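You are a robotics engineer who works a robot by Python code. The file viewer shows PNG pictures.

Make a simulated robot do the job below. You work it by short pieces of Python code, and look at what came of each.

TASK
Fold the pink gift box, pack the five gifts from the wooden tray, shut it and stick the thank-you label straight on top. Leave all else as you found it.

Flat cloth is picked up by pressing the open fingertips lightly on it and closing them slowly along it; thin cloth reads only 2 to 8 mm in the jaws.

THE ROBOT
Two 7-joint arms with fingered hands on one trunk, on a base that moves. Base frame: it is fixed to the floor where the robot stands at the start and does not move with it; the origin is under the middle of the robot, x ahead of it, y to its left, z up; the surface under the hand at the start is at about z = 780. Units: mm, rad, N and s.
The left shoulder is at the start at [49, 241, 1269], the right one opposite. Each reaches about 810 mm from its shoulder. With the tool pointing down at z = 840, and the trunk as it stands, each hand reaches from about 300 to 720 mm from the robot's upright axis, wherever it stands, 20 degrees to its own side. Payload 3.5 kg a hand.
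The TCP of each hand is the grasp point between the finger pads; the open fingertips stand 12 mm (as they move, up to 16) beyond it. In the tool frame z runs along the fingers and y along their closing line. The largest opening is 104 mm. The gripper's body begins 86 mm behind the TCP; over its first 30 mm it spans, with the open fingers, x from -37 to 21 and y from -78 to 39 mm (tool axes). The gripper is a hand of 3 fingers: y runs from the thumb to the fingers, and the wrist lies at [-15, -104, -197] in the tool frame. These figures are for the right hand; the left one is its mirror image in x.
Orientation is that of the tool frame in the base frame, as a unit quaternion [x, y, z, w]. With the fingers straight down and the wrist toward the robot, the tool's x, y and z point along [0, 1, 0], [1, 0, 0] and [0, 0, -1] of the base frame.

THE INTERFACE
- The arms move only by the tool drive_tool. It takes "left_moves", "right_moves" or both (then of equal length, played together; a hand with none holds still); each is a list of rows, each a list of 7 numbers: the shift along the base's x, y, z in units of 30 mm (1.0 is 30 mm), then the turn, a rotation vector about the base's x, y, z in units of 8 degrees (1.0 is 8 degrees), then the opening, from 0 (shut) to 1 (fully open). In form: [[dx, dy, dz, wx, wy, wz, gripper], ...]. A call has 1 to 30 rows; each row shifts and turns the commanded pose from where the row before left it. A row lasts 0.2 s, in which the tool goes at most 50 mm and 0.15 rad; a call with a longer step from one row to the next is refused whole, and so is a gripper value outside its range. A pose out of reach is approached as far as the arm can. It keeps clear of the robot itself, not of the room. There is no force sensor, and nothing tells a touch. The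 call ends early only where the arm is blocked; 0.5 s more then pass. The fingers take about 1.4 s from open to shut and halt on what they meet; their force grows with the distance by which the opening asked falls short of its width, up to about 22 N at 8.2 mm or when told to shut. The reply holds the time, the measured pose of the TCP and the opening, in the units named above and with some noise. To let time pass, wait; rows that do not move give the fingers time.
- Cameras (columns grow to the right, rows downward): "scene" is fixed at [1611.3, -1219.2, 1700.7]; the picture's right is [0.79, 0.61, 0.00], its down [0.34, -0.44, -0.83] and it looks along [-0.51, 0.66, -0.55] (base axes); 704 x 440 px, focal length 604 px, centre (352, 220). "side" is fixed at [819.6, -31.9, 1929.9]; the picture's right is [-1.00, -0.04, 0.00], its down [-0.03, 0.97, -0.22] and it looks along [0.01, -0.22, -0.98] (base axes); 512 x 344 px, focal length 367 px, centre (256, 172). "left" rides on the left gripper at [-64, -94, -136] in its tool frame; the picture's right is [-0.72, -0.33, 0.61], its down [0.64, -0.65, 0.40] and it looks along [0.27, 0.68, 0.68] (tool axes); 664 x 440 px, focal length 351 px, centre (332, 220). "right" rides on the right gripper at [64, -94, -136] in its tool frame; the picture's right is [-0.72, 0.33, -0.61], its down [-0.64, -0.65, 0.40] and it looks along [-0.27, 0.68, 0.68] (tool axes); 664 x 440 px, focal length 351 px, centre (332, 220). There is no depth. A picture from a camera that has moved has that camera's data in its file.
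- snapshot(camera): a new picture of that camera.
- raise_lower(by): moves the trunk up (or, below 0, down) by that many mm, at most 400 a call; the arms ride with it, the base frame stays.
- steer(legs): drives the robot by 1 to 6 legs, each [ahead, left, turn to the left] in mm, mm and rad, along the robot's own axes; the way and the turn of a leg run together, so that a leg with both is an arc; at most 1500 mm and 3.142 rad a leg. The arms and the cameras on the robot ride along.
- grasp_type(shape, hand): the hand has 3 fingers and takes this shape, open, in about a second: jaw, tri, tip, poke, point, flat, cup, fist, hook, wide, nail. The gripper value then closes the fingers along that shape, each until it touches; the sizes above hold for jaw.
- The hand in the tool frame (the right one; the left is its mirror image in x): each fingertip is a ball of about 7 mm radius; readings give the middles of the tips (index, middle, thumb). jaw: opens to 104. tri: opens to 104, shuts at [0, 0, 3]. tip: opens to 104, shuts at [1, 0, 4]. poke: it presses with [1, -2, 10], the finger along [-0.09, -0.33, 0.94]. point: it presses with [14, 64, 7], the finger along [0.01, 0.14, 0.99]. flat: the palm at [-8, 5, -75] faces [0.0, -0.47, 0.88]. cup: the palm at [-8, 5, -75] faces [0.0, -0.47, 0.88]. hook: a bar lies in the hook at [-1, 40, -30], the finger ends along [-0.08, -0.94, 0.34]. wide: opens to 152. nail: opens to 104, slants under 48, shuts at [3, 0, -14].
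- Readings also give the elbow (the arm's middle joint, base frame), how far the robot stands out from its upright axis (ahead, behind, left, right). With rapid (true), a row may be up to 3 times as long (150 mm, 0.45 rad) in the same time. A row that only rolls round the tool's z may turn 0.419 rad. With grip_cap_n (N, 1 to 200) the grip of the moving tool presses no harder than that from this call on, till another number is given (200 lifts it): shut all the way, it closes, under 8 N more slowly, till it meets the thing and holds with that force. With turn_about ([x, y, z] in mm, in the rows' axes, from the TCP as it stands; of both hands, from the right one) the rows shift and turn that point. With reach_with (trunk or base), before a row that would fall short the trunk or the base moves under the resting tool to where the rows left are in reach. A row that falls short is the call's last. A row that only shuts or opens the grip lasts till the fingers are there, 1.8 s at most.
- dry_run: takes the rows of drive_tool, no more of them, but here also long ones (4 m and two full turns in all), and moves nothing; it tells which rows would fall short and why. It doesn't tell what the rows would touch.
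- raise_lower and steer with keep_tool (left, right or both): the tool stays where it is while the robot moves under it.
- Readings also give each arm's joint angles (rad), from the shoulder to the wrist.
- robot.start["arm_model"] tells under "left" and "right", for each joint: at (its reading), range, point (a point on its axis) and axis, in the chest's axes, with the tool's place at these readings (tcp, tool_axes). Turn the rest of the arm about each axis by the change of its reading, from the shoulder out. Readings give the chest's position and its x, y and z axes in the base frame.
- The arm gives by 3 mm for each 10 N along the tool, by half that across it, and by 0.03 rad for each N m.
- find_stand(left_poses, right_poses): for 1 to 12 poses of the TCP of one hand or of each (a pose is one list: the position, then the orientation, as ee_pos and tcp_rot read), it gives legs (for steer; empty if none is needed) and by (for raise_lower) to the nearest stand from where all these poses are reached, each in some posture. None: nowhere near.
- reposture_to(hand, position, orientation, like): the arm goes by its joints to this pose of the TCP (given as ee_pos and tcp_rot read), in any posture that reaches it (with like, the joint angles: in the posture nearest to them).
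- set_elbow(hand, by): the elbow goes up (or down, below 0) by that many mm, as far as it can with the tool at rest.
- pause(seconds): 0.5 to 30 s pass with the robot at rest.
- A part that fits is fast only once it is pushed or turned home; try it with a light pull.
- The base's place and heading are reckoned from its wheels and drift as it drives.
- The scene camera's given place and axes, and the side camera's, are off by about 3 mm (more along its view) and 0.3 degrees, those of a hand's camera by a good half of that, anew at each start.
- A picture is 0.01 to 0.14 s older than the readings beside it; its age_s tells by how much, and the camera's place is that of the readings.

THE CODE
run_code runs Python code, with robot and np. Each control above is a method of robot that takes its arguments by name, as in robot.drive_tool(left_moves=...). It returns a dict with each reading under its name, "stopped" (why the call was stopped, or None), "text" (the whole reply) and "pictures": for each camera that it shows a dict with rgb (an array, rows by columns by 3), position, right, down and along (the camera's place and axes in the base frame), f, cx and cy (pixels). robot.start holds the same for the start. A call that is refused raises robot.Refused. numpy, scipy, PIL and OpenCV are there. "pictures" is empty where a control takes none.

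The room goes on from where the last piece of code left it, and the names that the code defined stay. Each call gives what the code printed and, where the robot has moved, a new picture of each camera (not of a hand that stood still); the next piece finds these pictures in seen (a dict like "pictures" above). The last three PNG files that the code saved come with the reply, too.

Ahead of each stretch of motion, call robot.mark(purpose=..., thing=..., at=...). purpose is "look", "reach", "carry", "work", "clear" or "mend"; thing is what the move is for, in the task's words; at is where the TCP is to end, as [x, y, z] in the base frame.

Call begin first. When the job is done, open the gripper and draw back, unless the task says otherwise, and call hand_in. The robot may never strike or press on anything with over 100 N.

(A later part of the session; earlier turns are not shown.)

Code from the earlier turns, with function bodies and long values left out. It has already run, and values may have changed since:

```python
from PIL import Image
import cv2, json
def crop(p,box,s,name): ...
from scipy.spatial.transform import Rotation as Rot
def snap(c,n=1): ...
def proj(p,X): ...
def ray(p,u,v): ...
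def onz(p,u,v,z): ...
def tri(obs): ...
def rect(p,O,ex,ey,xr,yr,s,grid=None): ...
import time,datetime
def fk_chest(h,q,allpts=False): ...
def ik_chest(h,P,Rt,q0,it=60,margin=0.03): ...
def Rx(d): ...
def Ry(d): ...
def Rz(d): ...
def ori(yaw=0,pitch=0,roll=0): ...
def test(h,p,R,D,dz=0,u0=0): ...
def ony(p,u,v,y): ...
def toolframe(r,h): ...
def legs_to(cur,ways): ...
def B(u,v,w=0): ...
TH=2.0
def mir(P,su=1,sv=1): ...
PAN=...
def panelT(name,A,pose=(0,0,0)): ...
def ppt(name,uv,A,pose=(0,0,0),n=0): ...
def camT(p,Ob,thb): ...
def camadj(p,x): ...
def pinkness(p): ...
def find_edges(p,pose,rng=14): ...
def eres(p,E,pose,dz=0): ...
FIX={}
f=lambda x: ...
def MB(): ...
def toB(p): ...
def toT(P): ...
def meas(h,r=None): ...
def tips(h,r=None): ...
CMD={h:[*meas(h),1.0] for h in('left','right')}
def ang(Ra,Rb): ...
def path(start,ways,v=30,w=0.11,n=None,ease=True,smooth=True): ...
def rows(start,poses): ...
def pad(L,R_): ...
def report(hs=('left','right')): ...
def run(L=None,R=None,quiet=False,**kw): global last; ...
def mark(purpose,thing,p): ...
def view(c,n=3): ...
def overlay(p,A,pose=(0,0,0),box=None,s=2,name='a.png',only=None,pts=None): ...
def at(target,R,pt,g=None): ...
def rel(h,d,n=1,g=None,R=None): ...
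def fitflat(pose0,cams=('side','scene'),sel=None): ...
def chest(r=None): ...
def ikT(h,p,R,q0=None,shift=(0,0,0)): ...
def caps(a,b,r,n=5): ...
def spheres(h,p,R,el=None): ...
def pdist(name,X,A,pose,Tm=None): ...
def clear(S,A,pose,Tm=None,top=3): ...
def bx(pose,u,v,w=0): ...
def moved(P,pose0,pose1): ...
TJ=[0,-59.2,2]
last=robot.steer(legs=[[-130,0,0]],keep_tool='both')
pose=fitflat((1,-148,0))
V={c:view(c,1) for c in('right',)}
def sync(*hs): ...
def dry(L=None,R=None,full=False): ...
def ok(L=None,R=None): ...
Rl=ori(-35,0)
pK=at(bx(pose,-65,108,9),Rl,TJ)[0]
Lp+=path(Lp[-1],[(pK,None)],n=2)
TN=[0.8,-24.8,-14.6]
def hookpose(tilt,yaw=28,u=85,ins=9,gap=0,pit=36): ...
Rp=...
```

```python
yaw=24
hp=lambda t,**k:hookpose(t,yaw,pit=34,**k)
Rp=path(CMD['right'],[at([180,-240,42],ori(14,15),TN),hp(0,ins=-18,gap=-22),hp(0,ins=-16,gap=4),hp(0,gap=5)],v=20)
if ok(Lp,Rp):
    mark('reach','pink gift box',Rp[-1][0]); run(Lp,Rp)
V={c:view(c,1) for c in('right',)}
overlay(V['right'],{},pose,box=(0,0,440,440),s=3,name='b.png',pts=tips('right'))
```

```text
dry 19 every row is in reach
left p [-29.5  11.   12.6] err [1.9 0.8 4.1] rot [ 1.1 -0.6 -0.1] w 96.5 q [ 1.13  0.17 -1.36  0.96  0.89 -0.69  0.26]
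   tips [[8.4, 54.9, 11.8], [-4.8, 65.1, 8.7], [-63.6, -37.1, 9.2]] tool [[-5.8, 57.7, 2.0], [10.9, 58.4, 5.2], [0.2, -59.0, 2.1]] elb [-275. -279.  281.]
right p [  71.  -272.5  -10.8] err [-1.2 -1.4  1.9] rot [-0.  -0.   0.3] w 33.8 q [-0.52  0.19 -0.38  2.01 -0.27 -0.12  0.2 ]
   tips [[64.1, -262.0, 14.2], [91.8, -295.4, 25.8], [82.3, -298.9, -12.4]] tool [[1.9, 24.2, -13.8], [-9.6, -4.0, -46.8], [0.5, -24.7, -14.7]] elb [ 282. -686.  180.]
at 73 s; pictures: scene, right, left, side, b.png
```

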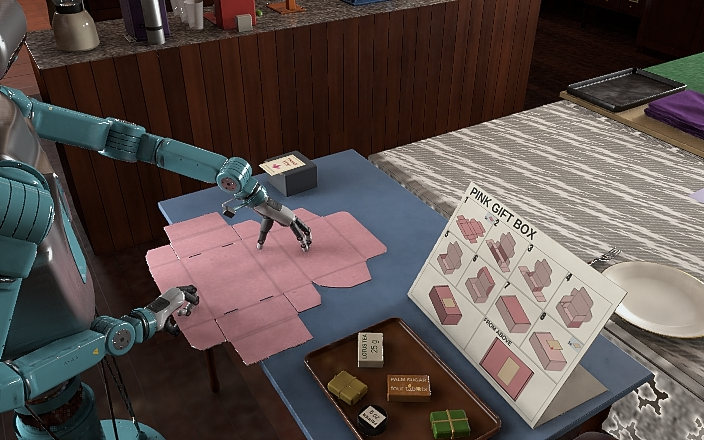

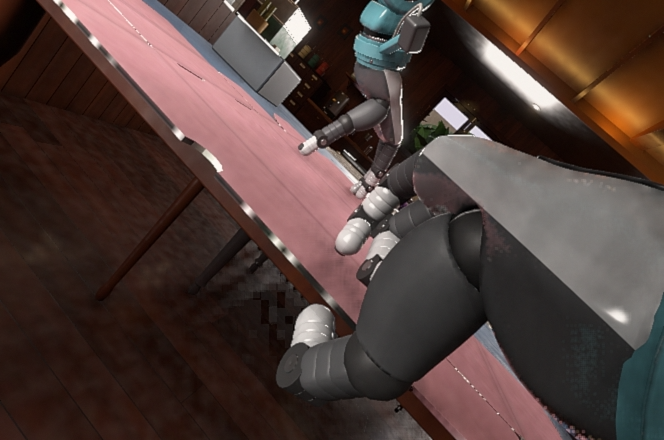

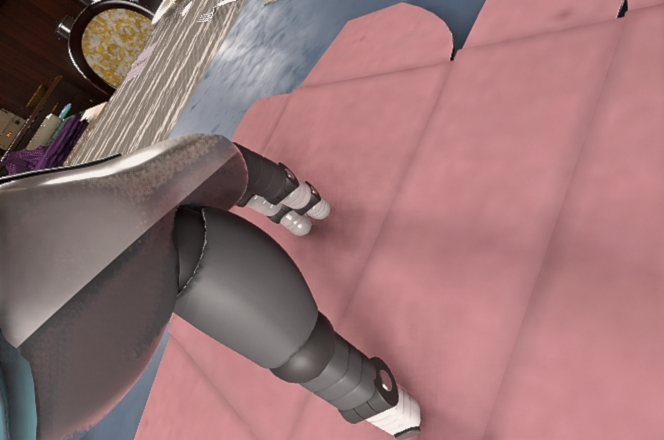

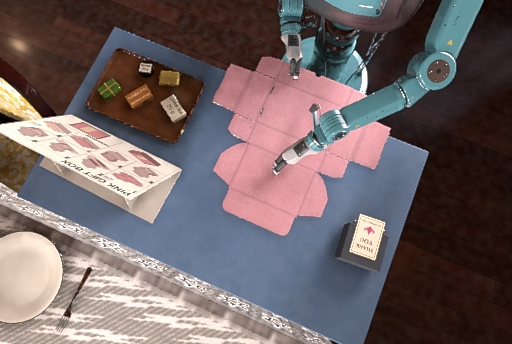

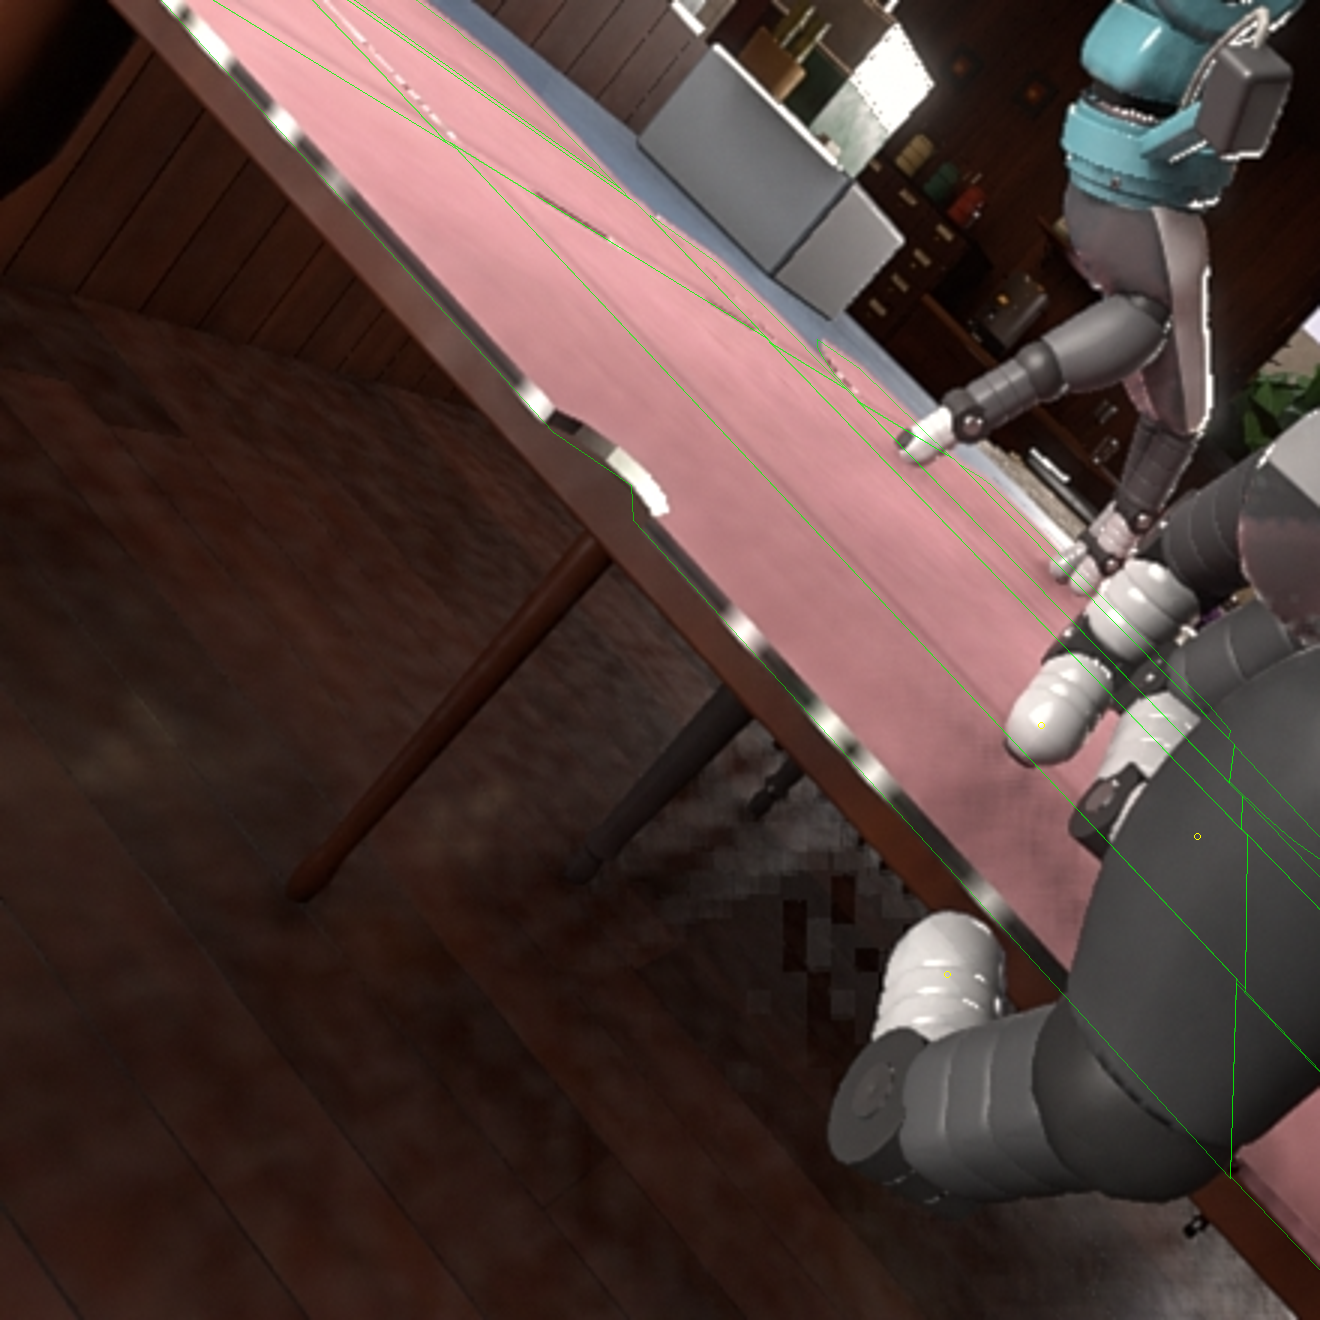

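```python
Rp=path(CMD['right'],[hp(t,ins=12) for t in(0,5,10,15,20,25)],v=16)
mark('work','pink gift box back wall',Rp[-1][0]); run(None,Rp)
def tiltT(pose,tilt):
    c=bx(pose,0,81.5,1); M=Rz(pose[2])@Rx(-tilt)@Rz(-pose[2]); return M,c-M@c
_pT=panelT
def panelT(name,A,pose=(0,0,0)):
    par,pt,ax,_=PAN[name]
    if par is None:
        R,t=Rz(pose[2]),np.array([pose[0],pose[1],TH/2+(pose[3] if len(pose)>3 else 0)])
        if 'tilt' in A:
            M,d=tiltT(pose,A['tilt']); R,t=M@R,M@t+d
        return R,t
    R,t=panelT(par,A,pose); Ri=Rot.from_rotvec(np.array([ax[0],ax[1],0])*np.radians(A.get(name,0))).as_matrix(); p=np.array([pt[0],pt[1],0.])
    return R@Ri,R@(p-Ri@p)+t
V={c:view(c,1) for c in('scene','side','left','right')}
overlay(V['scene'],{'tilt':22,'K':22,'F':10},pose,box=(120,160,420,380),s=4,name='a.png',pts=np.r_[tips('left'),tips('right')])
```

```text
right p [  70.6 -252.1   82.7] err [-1.5 -0.1  1.1] rot [ 0.1 -0.2 -0.1] w 34.0 q [-0.25  0.28 -0.44  2.43  0.02 -1.03  0.23]
   tips [[63.8, -234.1, 103.0], [91.2, -262.2, 124.8], [81.8, -277.6, 89.7]] tool [[1.9, 24.2, -13.8], [-9.6, -4.0, -46.8], [0.5, -24.7, -14.7]] elb [ 304. -609.  154.]
at 78 s; pictures: scene, right, left, side, a.png
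```

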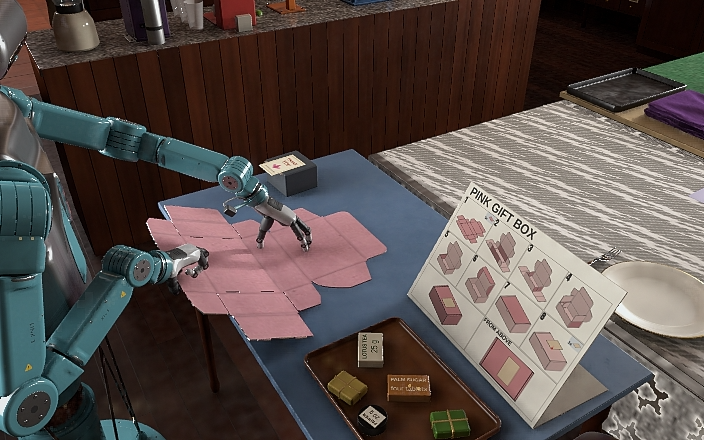

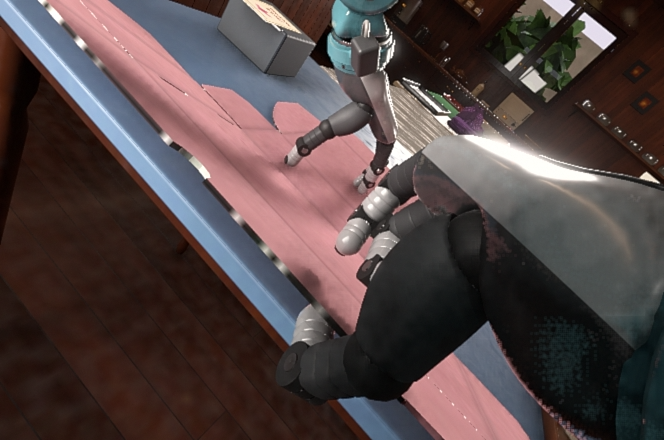

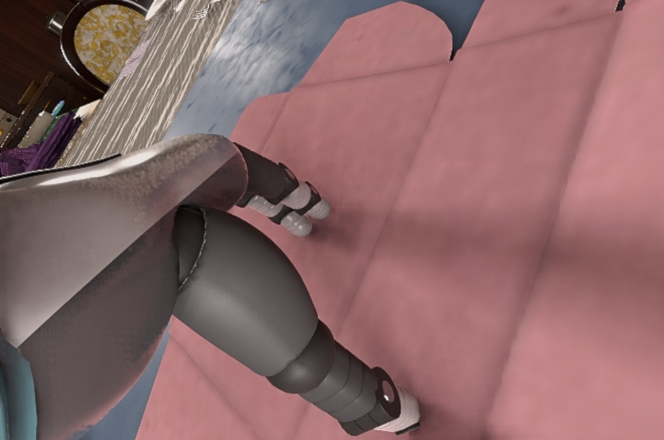

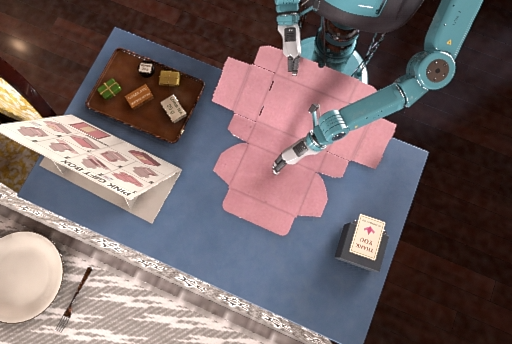

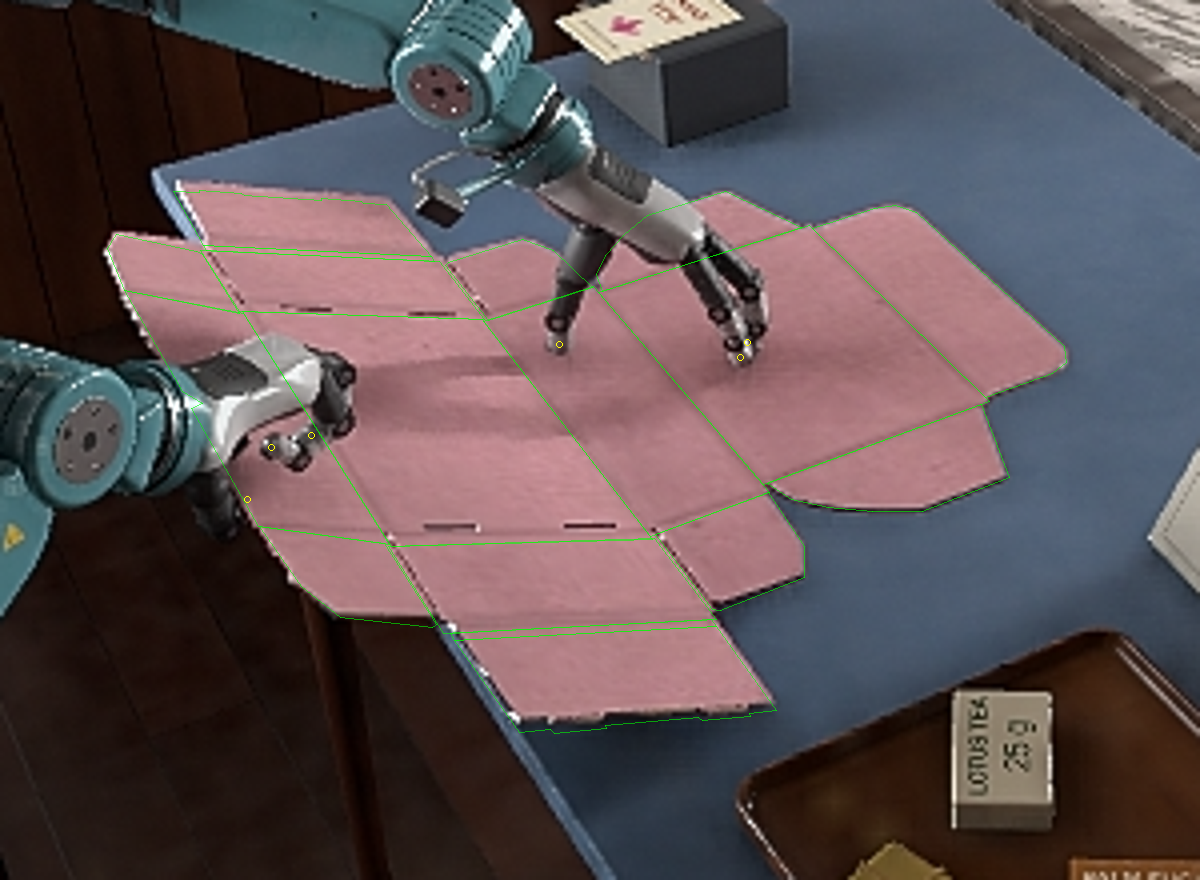

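```python
p,R=meas('left')
for t in(45,50,54,58): print(t,clear(spheres('left',p,R,toT(last['left_elbow'])),{'tilt':t,'K':t,'F':4},pose))
Rp=path(CMD['right'],[hp(t,ins=12) for t in(30,35,40,45,50,53)],v=16)
if ok(None,Rp): run(None,Rp)
V={c:view(c,1) for c in('scene',)}
overlay(V['scene'],{'tilt':51,'K':51,'F':5},pose,box=(120,120,420,380),s=4,name='a.png',pts=np.r_[tips('left'),tips('right')])
```

```text
45 [('fore', (53, 'eFL')), ('cam', (57, 'base')), ('thenar', (58, 'K'))]
50 [('fore', (35, 'eFL')), ('cam', (43, 'base')), ('thenar', (58, 'K'))]
54 [('fore', (22, 'eFL')), ('cam', (32, 'F')), ('thenar', (58, 'K'))]
58 [('fore', (8, 'eFL')), ('cam', (20, 'F')), ('thenar', (58, 'K'))]
dry 8 every row is in reach
right p [  71.2 -190.9  162.7] err [-1.  -0.8  0.4] rot [-0.3  0.2 -0.1] w 34.0 q [ 0.41  0.22 -0.38  2.29  0.48 -1.79  0.46]
   tips [[64.5, -166.8, 175.1], [92.1, -185.1, 205.4], [82.4, -212.2, 178.4]] tool [[1.9, 24.2, -13.8], [-9.6, -4.0, -46.8], [0.5, -24.7, -14.7]] elb [ 287. -419.  160.]
at 83 s; pictures: scene, right, side, a.png
```

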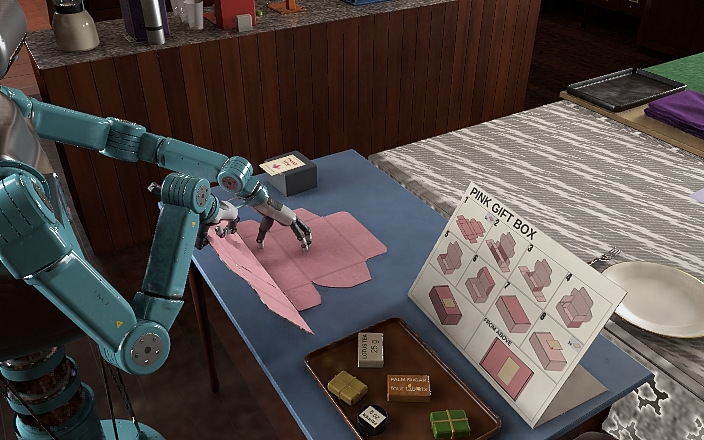

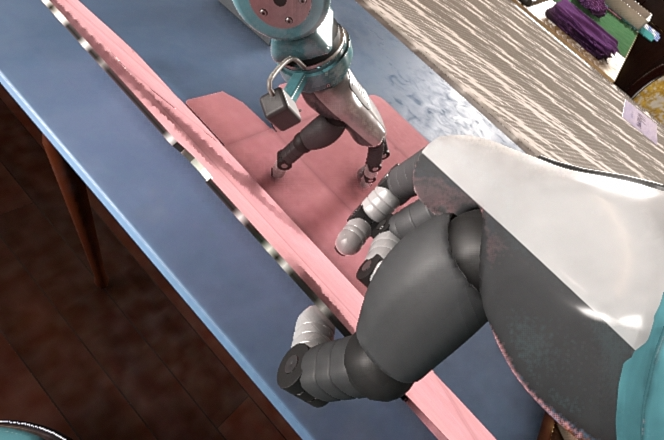

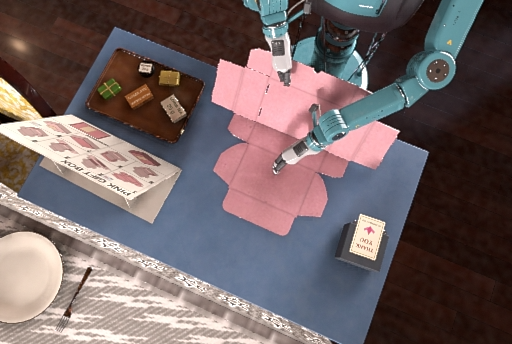

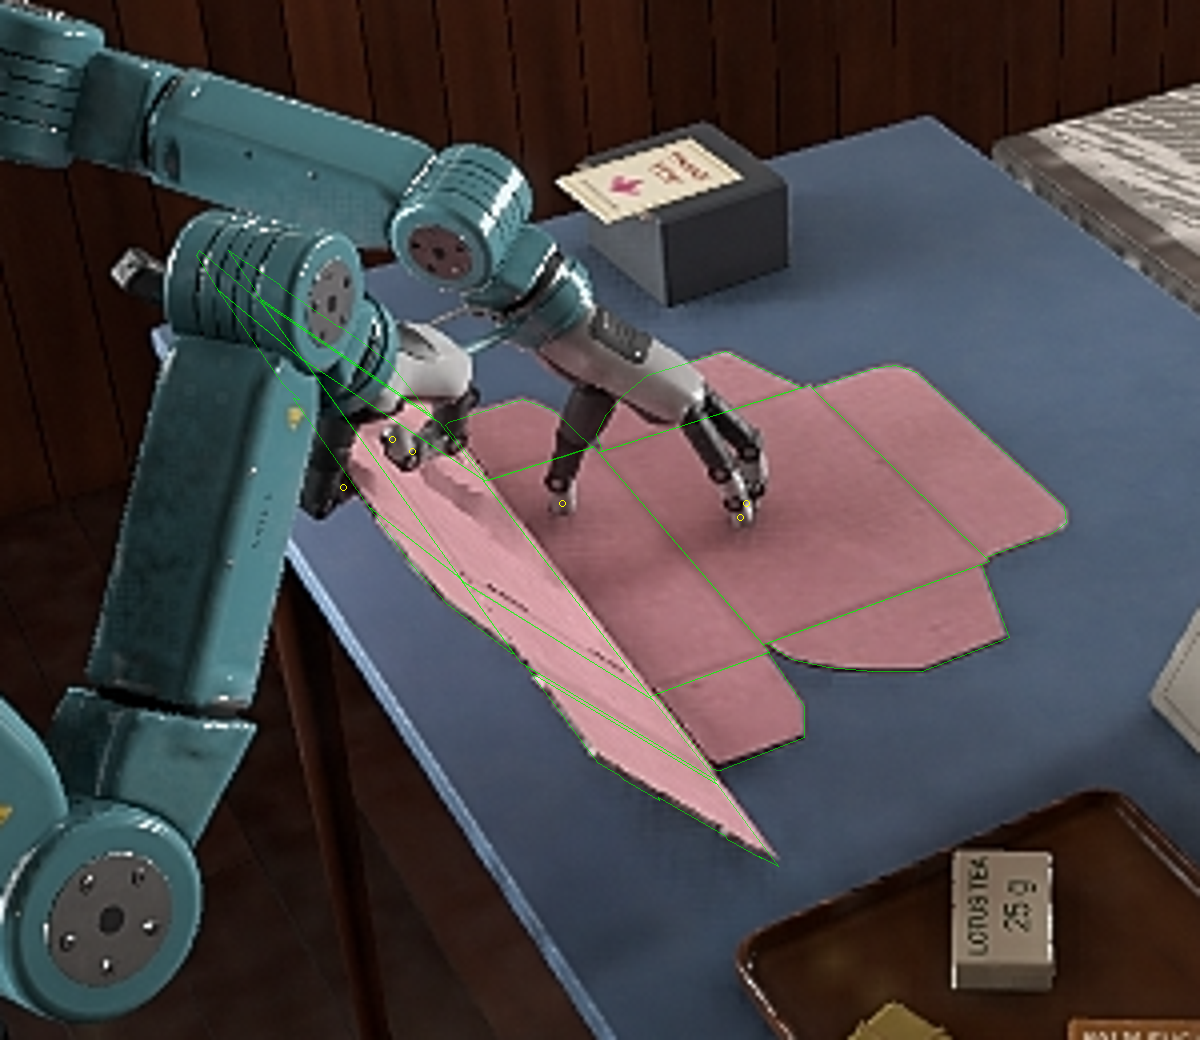

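```python
Lp=path(CMD['left'],[(CMD['left'][0]+[0,0,22],None,1.0),(bx(pose,-42,130,62),ori(-45,0),0.6)],n=8)
Rp=[CMD['right']]*2+path(CMD['right'],[hp(t,ins=12) for t in(48,42,36,30)],n=6)
if ok(Lp,Rp):
    mark('work','pink gift box back wall',Rp[-1][0]); run(Lp,Rp)
V={c:view(c,1) for c in('scene',)}
overlay(V['scene'],{'tilt':30,'K':35,'F':2},pose,box=(120,120,420,380),s=4,name='a.png',pts=np.r_[tips('left'),tips('right')])
```

```text
dry 8 every row is in reach
left p [-41.1 -18.5  61.8] err [ 1.2 -2.  -0.2] rot [0.  0.  0.1] w 61.7 q [ 1.2   0.33 -1.38  1.25  1.04 -0.81  0.14]
   tips [[-11.0, 3.9, 57.6], [-20.5, 17.1, 58.0], [-67.5, -45.5, 58.7]] tool [[-5.5, 37.1, 4.2], [10.6, 39.7, 3.8], [-0.4, -37.8, 3.1]] elb [-323. -273.  304.]
right p [  71.1 -242.    99.7] err [-1.   1.9  1.6] rot [ 0.1  0.  -0. ] w 34.2 q [-0.08  0.38 -0.51  2.46  0.08 -1.2   0.4 ]
   tips [[64.4, -222.8, 118.8], [91.9, -249.4, 142.3], [81.3, -268.2, 108.1]] tool [[1.9, 24.2, -13.8], [-9.6, -4.0, -46.8], [1.8, -25.4, -14.5]] elb [ 329. -561.  154.]
at 88 s; pictures: scene, right, left, side, a.png
```

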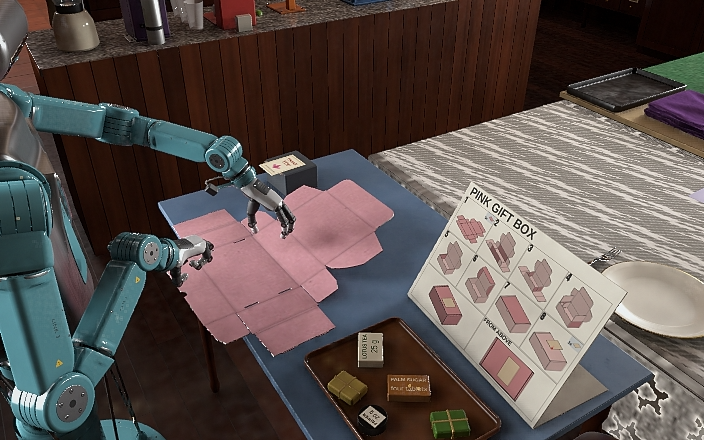

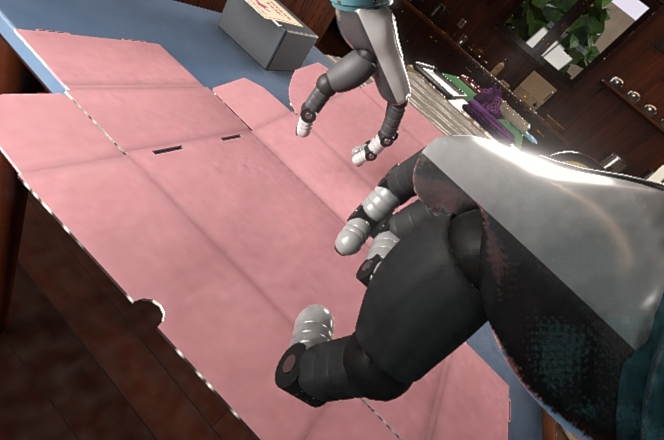

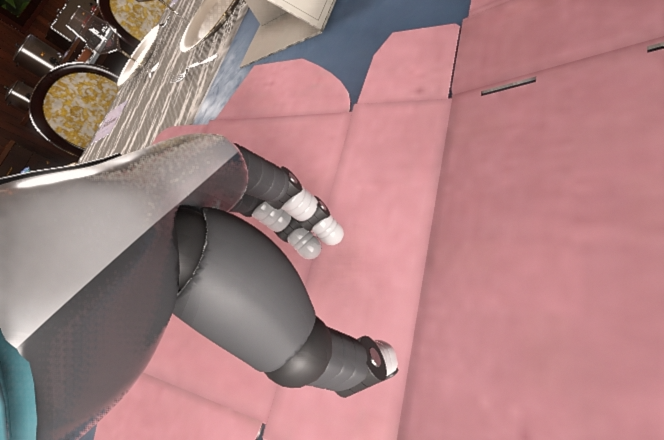

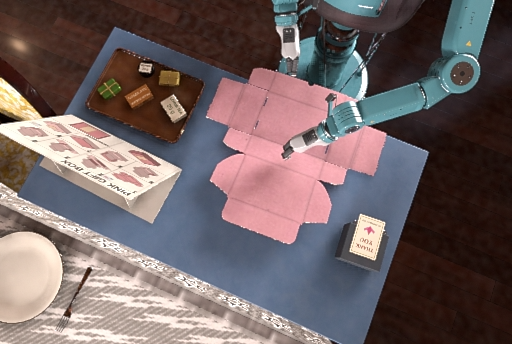

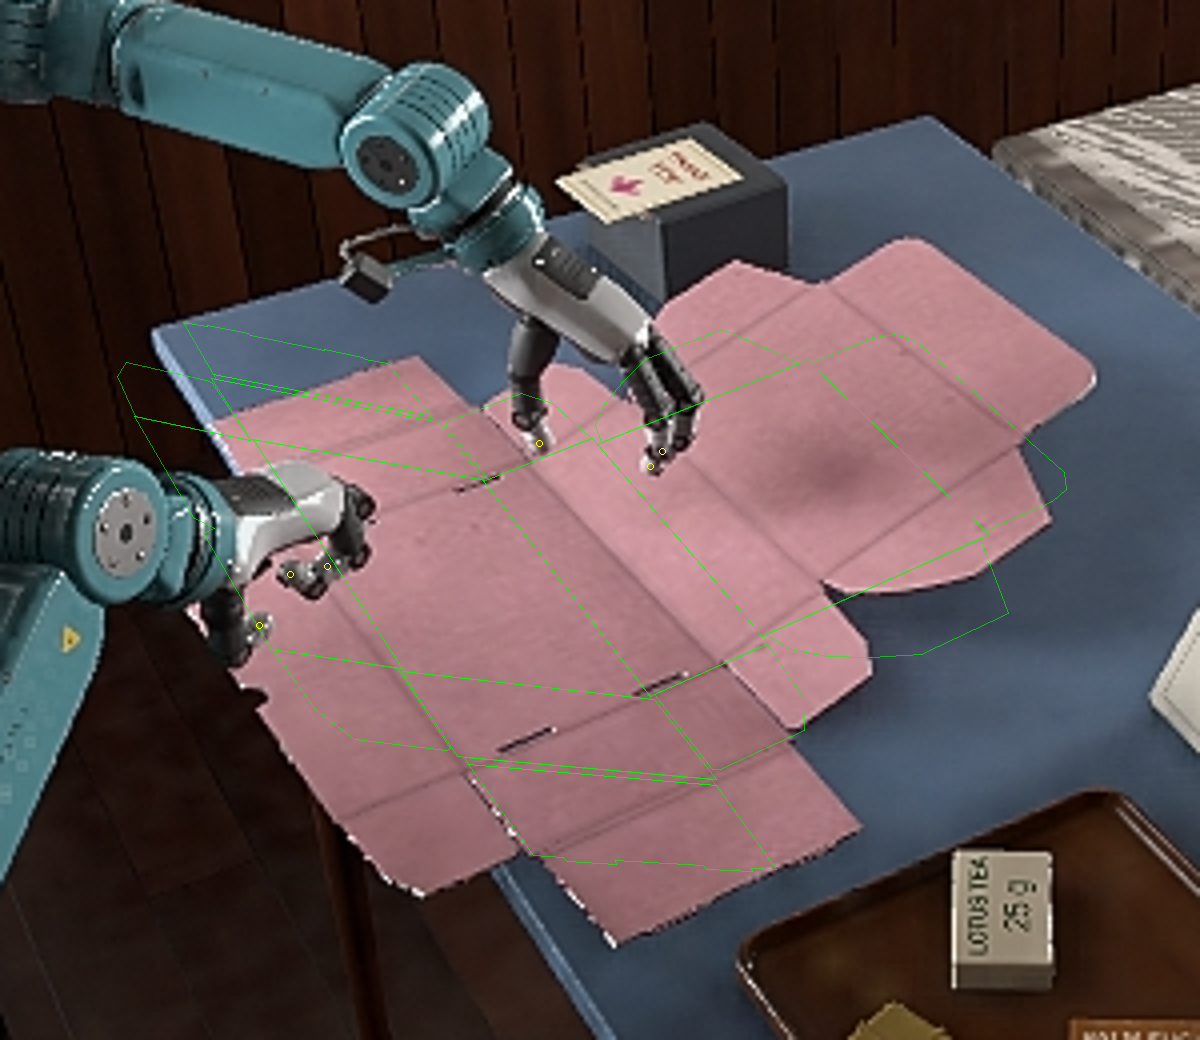

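```python
def pinkmask(p):
    a=p['rgb'].astype(float); r,g,b=a[...,0],a[...,1],a[...,2]
    return ((r-g)/(r+8)>0.135)&((r-g)/(r+8)<0.48)&(b>g-0.1*r)&(r>62)&((r-b)/(r+8)>0.06)
def robotmask(p,own=None):
    m=np.zeros(p['rgb'].shape[:2],np.uint8); c,C=chest()
    for h in('left','right'):
        P,R=meas(h); el=toT(last[h+'_elbow']); mm=np.array([1 if h=='right' else -1,1,1])
        S=[(c_,r_) for _,c_,r_ in spheres(h,P,R,el)]+caps(el,c+C@np.array([20,-240*mm[0],0]),55,8)
        tp=np.array(last[h+'_fingertips'])
        for t,b0,b1 in zip(tp,([6,22,-66],[-14,22,-66],[8,-35,-65]),(1,1,-1)):
            b0=np.array(b0)*mm; mid=(t+b0)/2+[0,b1*14,4]
            S+=caps(P+R@t,P+R@mid,12,5)+caps(P+R@mid,P+R@b0,14,5)
        for X,r in S:
            z=(X-p['position'])@p['along']
            if z>r+8: q=proj(p,X); cv2.circle(m,(int(q[0]),int(q[1])),int(min(400,r*p['f']/z*1.1+1.5)),1,-1)
    return m>0
def render(p,A,pose,SS=1):
    m=np.zeros(p['rgb'].shape[:2],np.float32); H_,W_=m.shape; big=np.zeros((H_*3,W_*3),np.uint8)
    for k in PAN:
        X=ppt(k,PAN[k][3],A,pose); z=(X-p['position'])@p['along']
        if (z<15).any():
            Y=[]
            for i in range(len(X)):
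                j=(i+1)%len(X)
                if z[i]>=15:Y.append(X[i])
                if (z[i]>=15)!=(z[j]>=15):Y.append(X[i]+(X[j]-X[i])*(15-z[i])/(z[j]-z[i]))
            if len(Y)<3:continue
            X=np.array(Y)
        cv2.fillPoly(big,[np.round((proj(p,X)*3-0.5)*16).astype(np.int32)],255,cv2.LINE_8,4)
    return cv2.resize(big,(W_,H_),interpolation=cv2.INTER_AREA).astype(np.float32)/255
def fitbox(V,A,pose,free,fpose=True,blurs=(5,1.5),wts=None):
    D=[]
    for c,p in V.items():
        o=pinkmask(p); k=(~robotmask(p))|o
        D.append((p,o.astype(np.float32),k.astype(np.float32),1.0 if c in FIX else 0.25))
    x=np.array((list(pose[:3]) if fpose else[])+[A.get(f,0) for f in free],float); x0=x.copy()
    def un(x):
        A2=dict(A); A2.update(zip(free,x[3 if fpose else 0:])); return A2,(x[:3] if fpose else pose)
    for bl in blurs:
        def res(x):
            A2,ps=un(x); return np.concatenate([(cv2.GaussianBlur((render(p,A2,ps)-o)*k,(0,0),bl*(1 if w==1 else 2))*w)[::2,::2].ravel() for p,o,k,w in D])
        st=np.ones(len(x))*1.5
        if fpose: st[2]=0.4
        for it in range(6):
            r0=res(x); J=np.stack([(res(x+st[i]*np.eye(len(x))[i])-res(x-st[i]*np.eye(len(x))[i]))/(2*st[i]) for i in range(len(x))],1)
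            w=1/np.sqrt(1+(r0/0.3)**2); Jw=J*w[:,None]; dx=-np.linalg.solve(Jw.T@Jw+2e-4*np.eye(len(x)),Jw.T@(r0*w)); x=x+np.clip(dx,-10,10)
            if np.abs(dx).max()<0.1:break
    A2,ps=un(x); print('pose',np.round(ps,1),{k:round(float(v),1) for k,v in A2.items()}); return A2,np.array(ps)
def views(cs=('scene','side','left','right')): return {c:view(c,1) for c in cs}
def show(V,A,pose,name='a.png',boxes=None,pts=True):
    bs={'scene':(120,100,440,390),'side':(170,10,420,260),'left':None,'right':None}; bs.update(boxes or{})
    T=np.r_[tips('left'),tips('right')] if pts else None
    ims=[overlay(V[c],A,pose,bs[c],3 if c=='scene' else 4,None,pts=T) for c in('scene','side') if c in V]
    if ims:
        im=Image.new('RGB',(sum(i.width for i in ims),max(i.height for i in ims))); x=0
        for i in ims: im.paste(i,(x,0)); x+=i.width
        im.save(name)
    for c,n in(('left','l.png'),('right','r.png')):
        if c in V: overlay(V[c],A,pose,bs[c],2,n,pts=T)
V=views(); t0=time.time()
A,pose=fitbox(V,{'K':20,'lid':-3},(0,-105,-2),['K','lid','F','tuck']); print(time.time()-t0)
show(V,A,pose)
```

```text
pose [  -0.5 -106.3    2.9] {'K': 18.8, 'lid': -2.3, 'F': 3.2, 'tuck': -1.4}
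7.36951470375061
at 88 s; pictures: a.png, l.png, r.png
```

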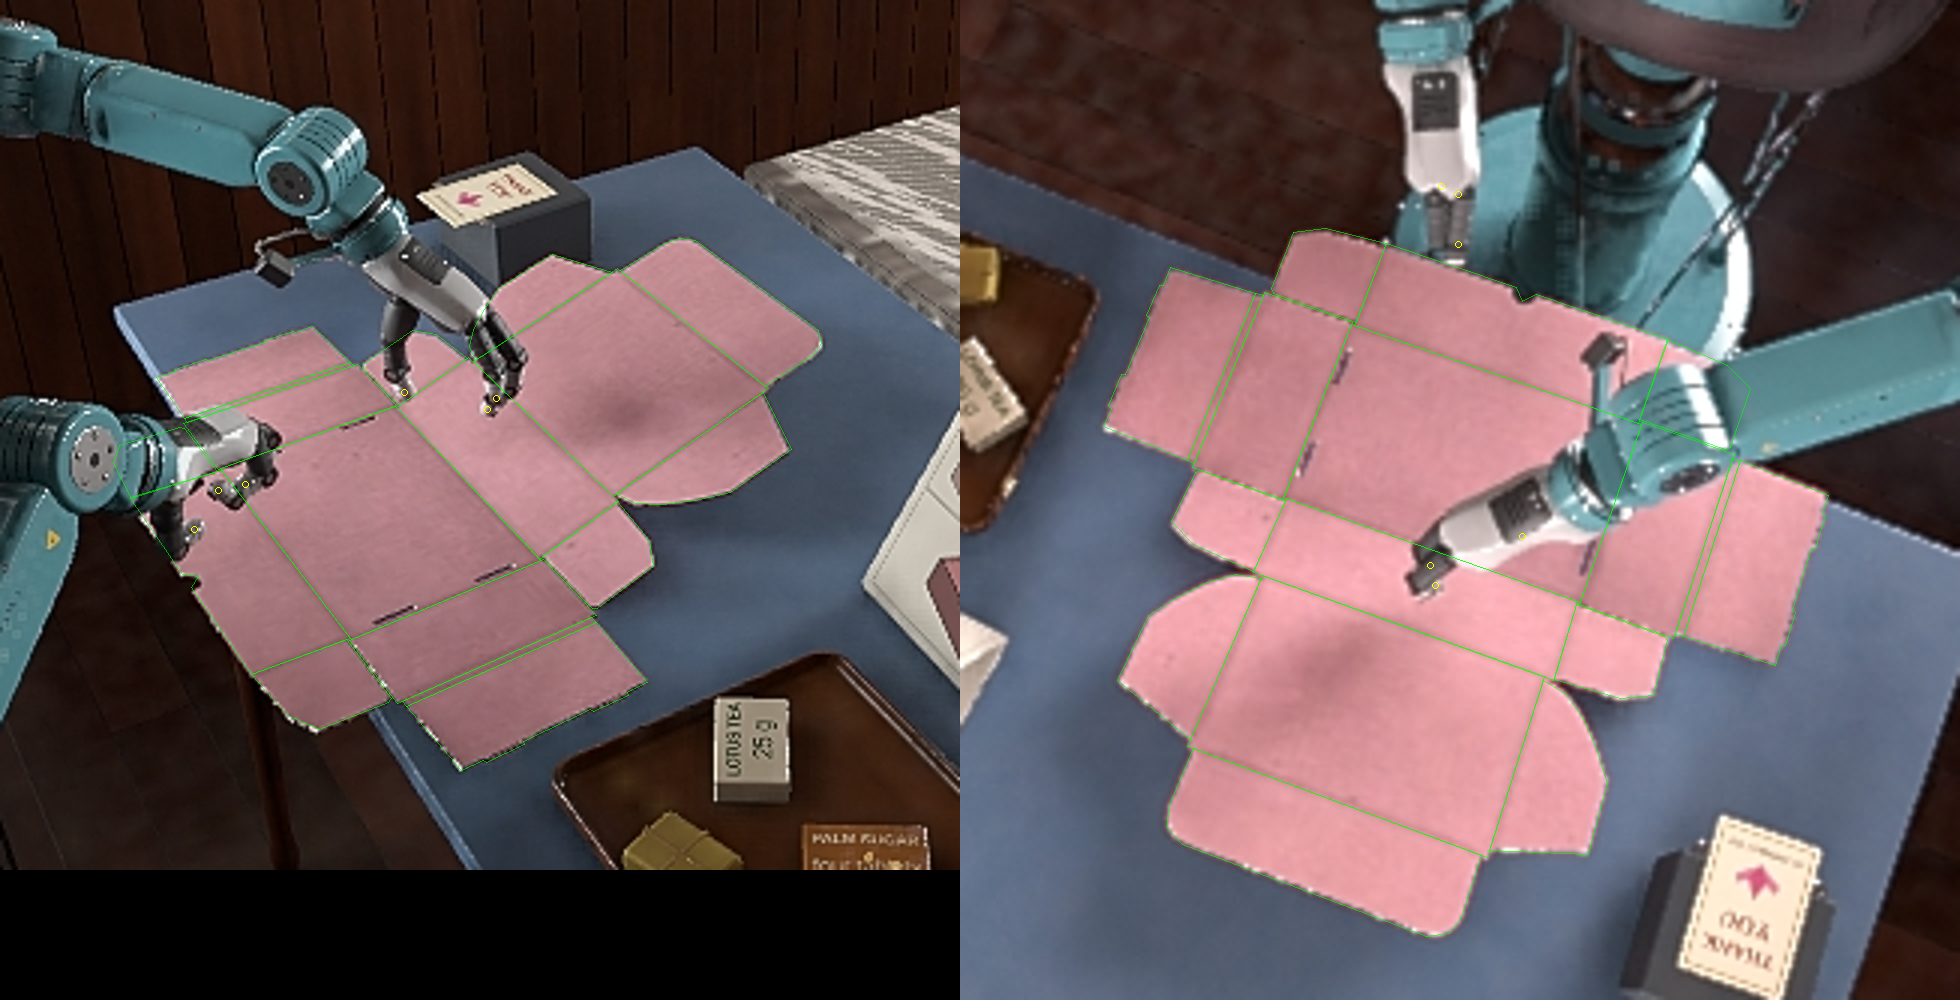

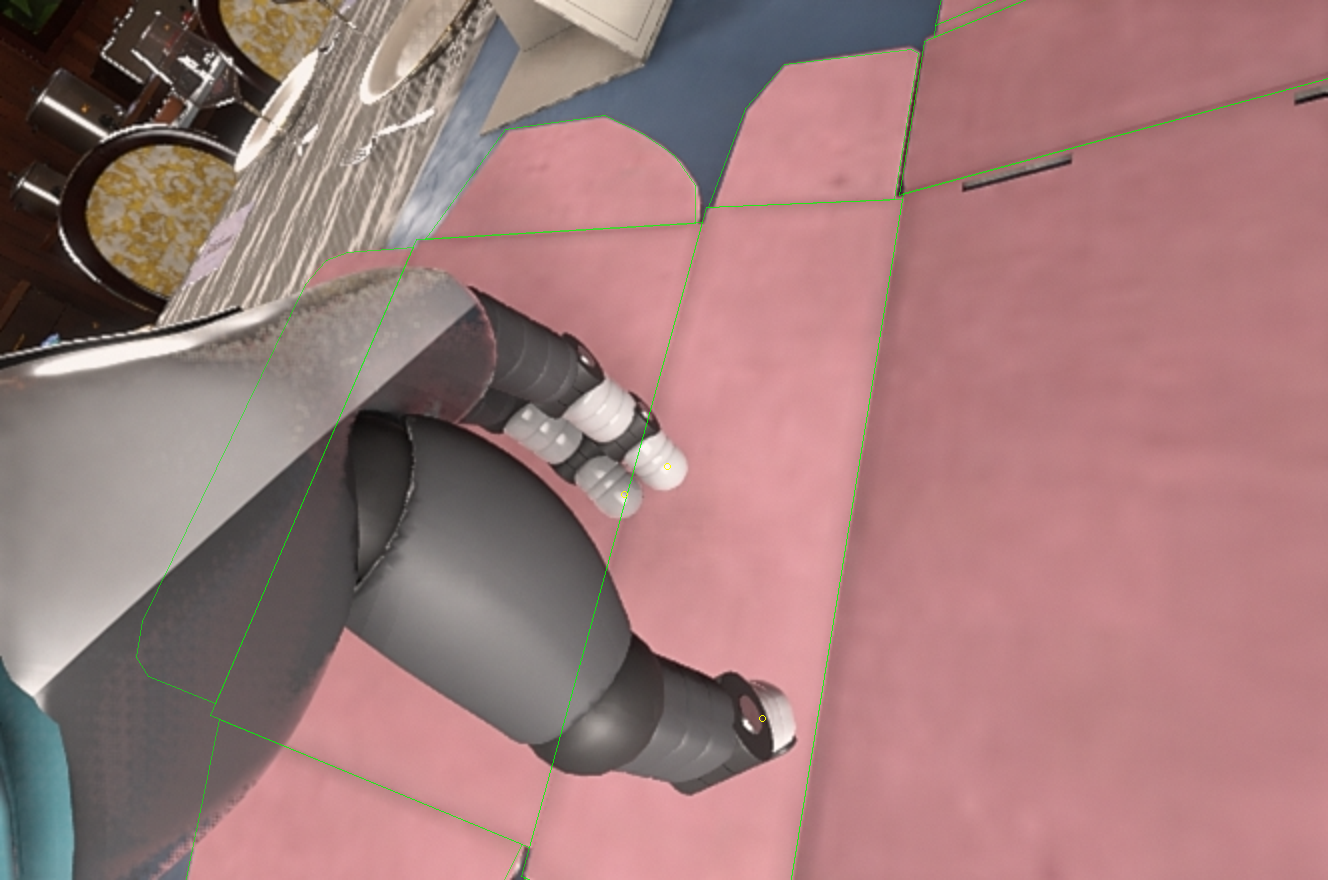

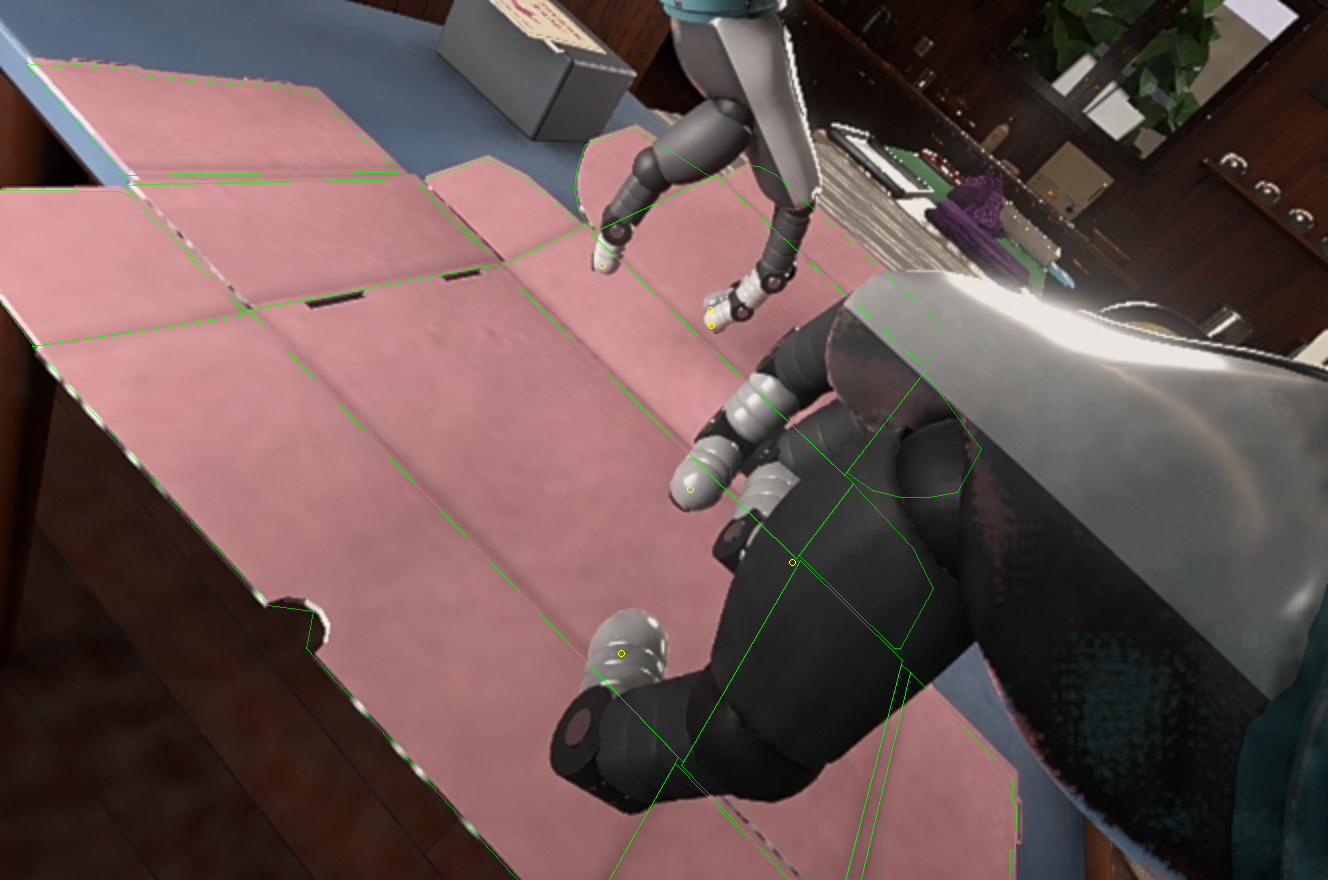

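```python
def pp(name,u,v,n,A,pose): return ppt(name,np.array([u,v],float),A,pose,n)
def fpose_(F,ins=12,gap=0,u=85,yaw=22):
    return at(pp('F',u,-159.5+ins,-10-gap,{'F':F},pose),Rx(-np.interp(F,[0,125,160],[0,44,64]))@ori(yaw,34),TN)
Rl=ori(-48,0); pH=bx(pose,-45,22,8.0)
Lp=path(CMD['left'],[(pH+[0,4,24],Rl),(pH+[0,0,8],Rl)],n=8); Lp+=path(Lp[-1],[(pH,None)],n=2)
Rp=path(CMD['right'],[fpose_(3,ins=-19,gap=-24),fpose_(3,ins=-17,gap=4),fpose_(3,ins=10,gap=5)],v=18)
Rq=path(Rp[-1],[fpose_(F) for F in(3,15,30,45,60,75,90,105,120)],v=13)
if ok(Lp,Rp+Rq):
    mark('reach','pink gift box front wall',Rp[-1][0]); run(Lp,Rp)
    if abs(meas('left')[0][2]-CMD['left'][0][2])>2.5:
        mark('work','pink gift box front wall',Rq[-1][0]); run(None,Rq)
V=views(); A,pose=fitbox(V,dict(A,F=120),pose,['K','F','eFL','eFR']); show(V,A,pose)
```

```text
dry 21 every row is in reach
left p [-45.1 -85.7  13.8] err [1.4 0.9 5.8] rot [ 0.3 -0.2  0.3] w 61.8 q [ 1.07  0.43 -1.44  1.48  0.84 -0.76  0.3 ]
   tips [[-13.9, -64.8, 9.8], [-24.8, -52.0, 9.9], [-75.8, -112.5, 9.9]] tool [[-5.5, 37.1, 4.2], [11.3, 37.7, 4.1], [0.8, -40.8, 3.7]] elb [-351. -305.  275.]
right p [  80.4 -225.3   -8.4] err [-1.5 -0.2  0.8] rot [-0.1 -0.1  0. ] w 34.2 q [-0.36  0.25 -0.41  1.98 -0.39 -0.25  0.44]
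   tips [[74.0, -214.0, 16.3], [100.3, -248.3, 28.7], [89.7, -253.0, -10.0]] tool [[1.9, 24.2, -13.8], [-9.6, -4.0, -46.8], [1.8, -25.4, -14.5]] elb [ 295. -639.  164.]
right p [  77.2 -137.8   50.3] err [-0.1  0.2  3.9] rot [-0.1  0.2  0.1] w 33.1 q [ 0.4   0.31 -0.5   1.88  0.48 -1.37  0.4 ]
   tips [[70.8, -113.0, 61.6], [97.3, -130.7, 93.2], [85.1, -159.2, 67.7]] tool [[1.9, 24.2, -13.8], [-9.6, -4.0, -46.8], [3.1, -24.5, -14.7]] elb [ 312. -422.  164.]
pose [  5.  -97.3   7.8] {'K': 18.4, 'lid': -2.3, 'F': 144.9, 'tuck': -1.4, 'eFL': 6.9, 'eFR': -16.5}
at 93 s; pictures: scene, right, left, side, a.png, l.png, r.png
```

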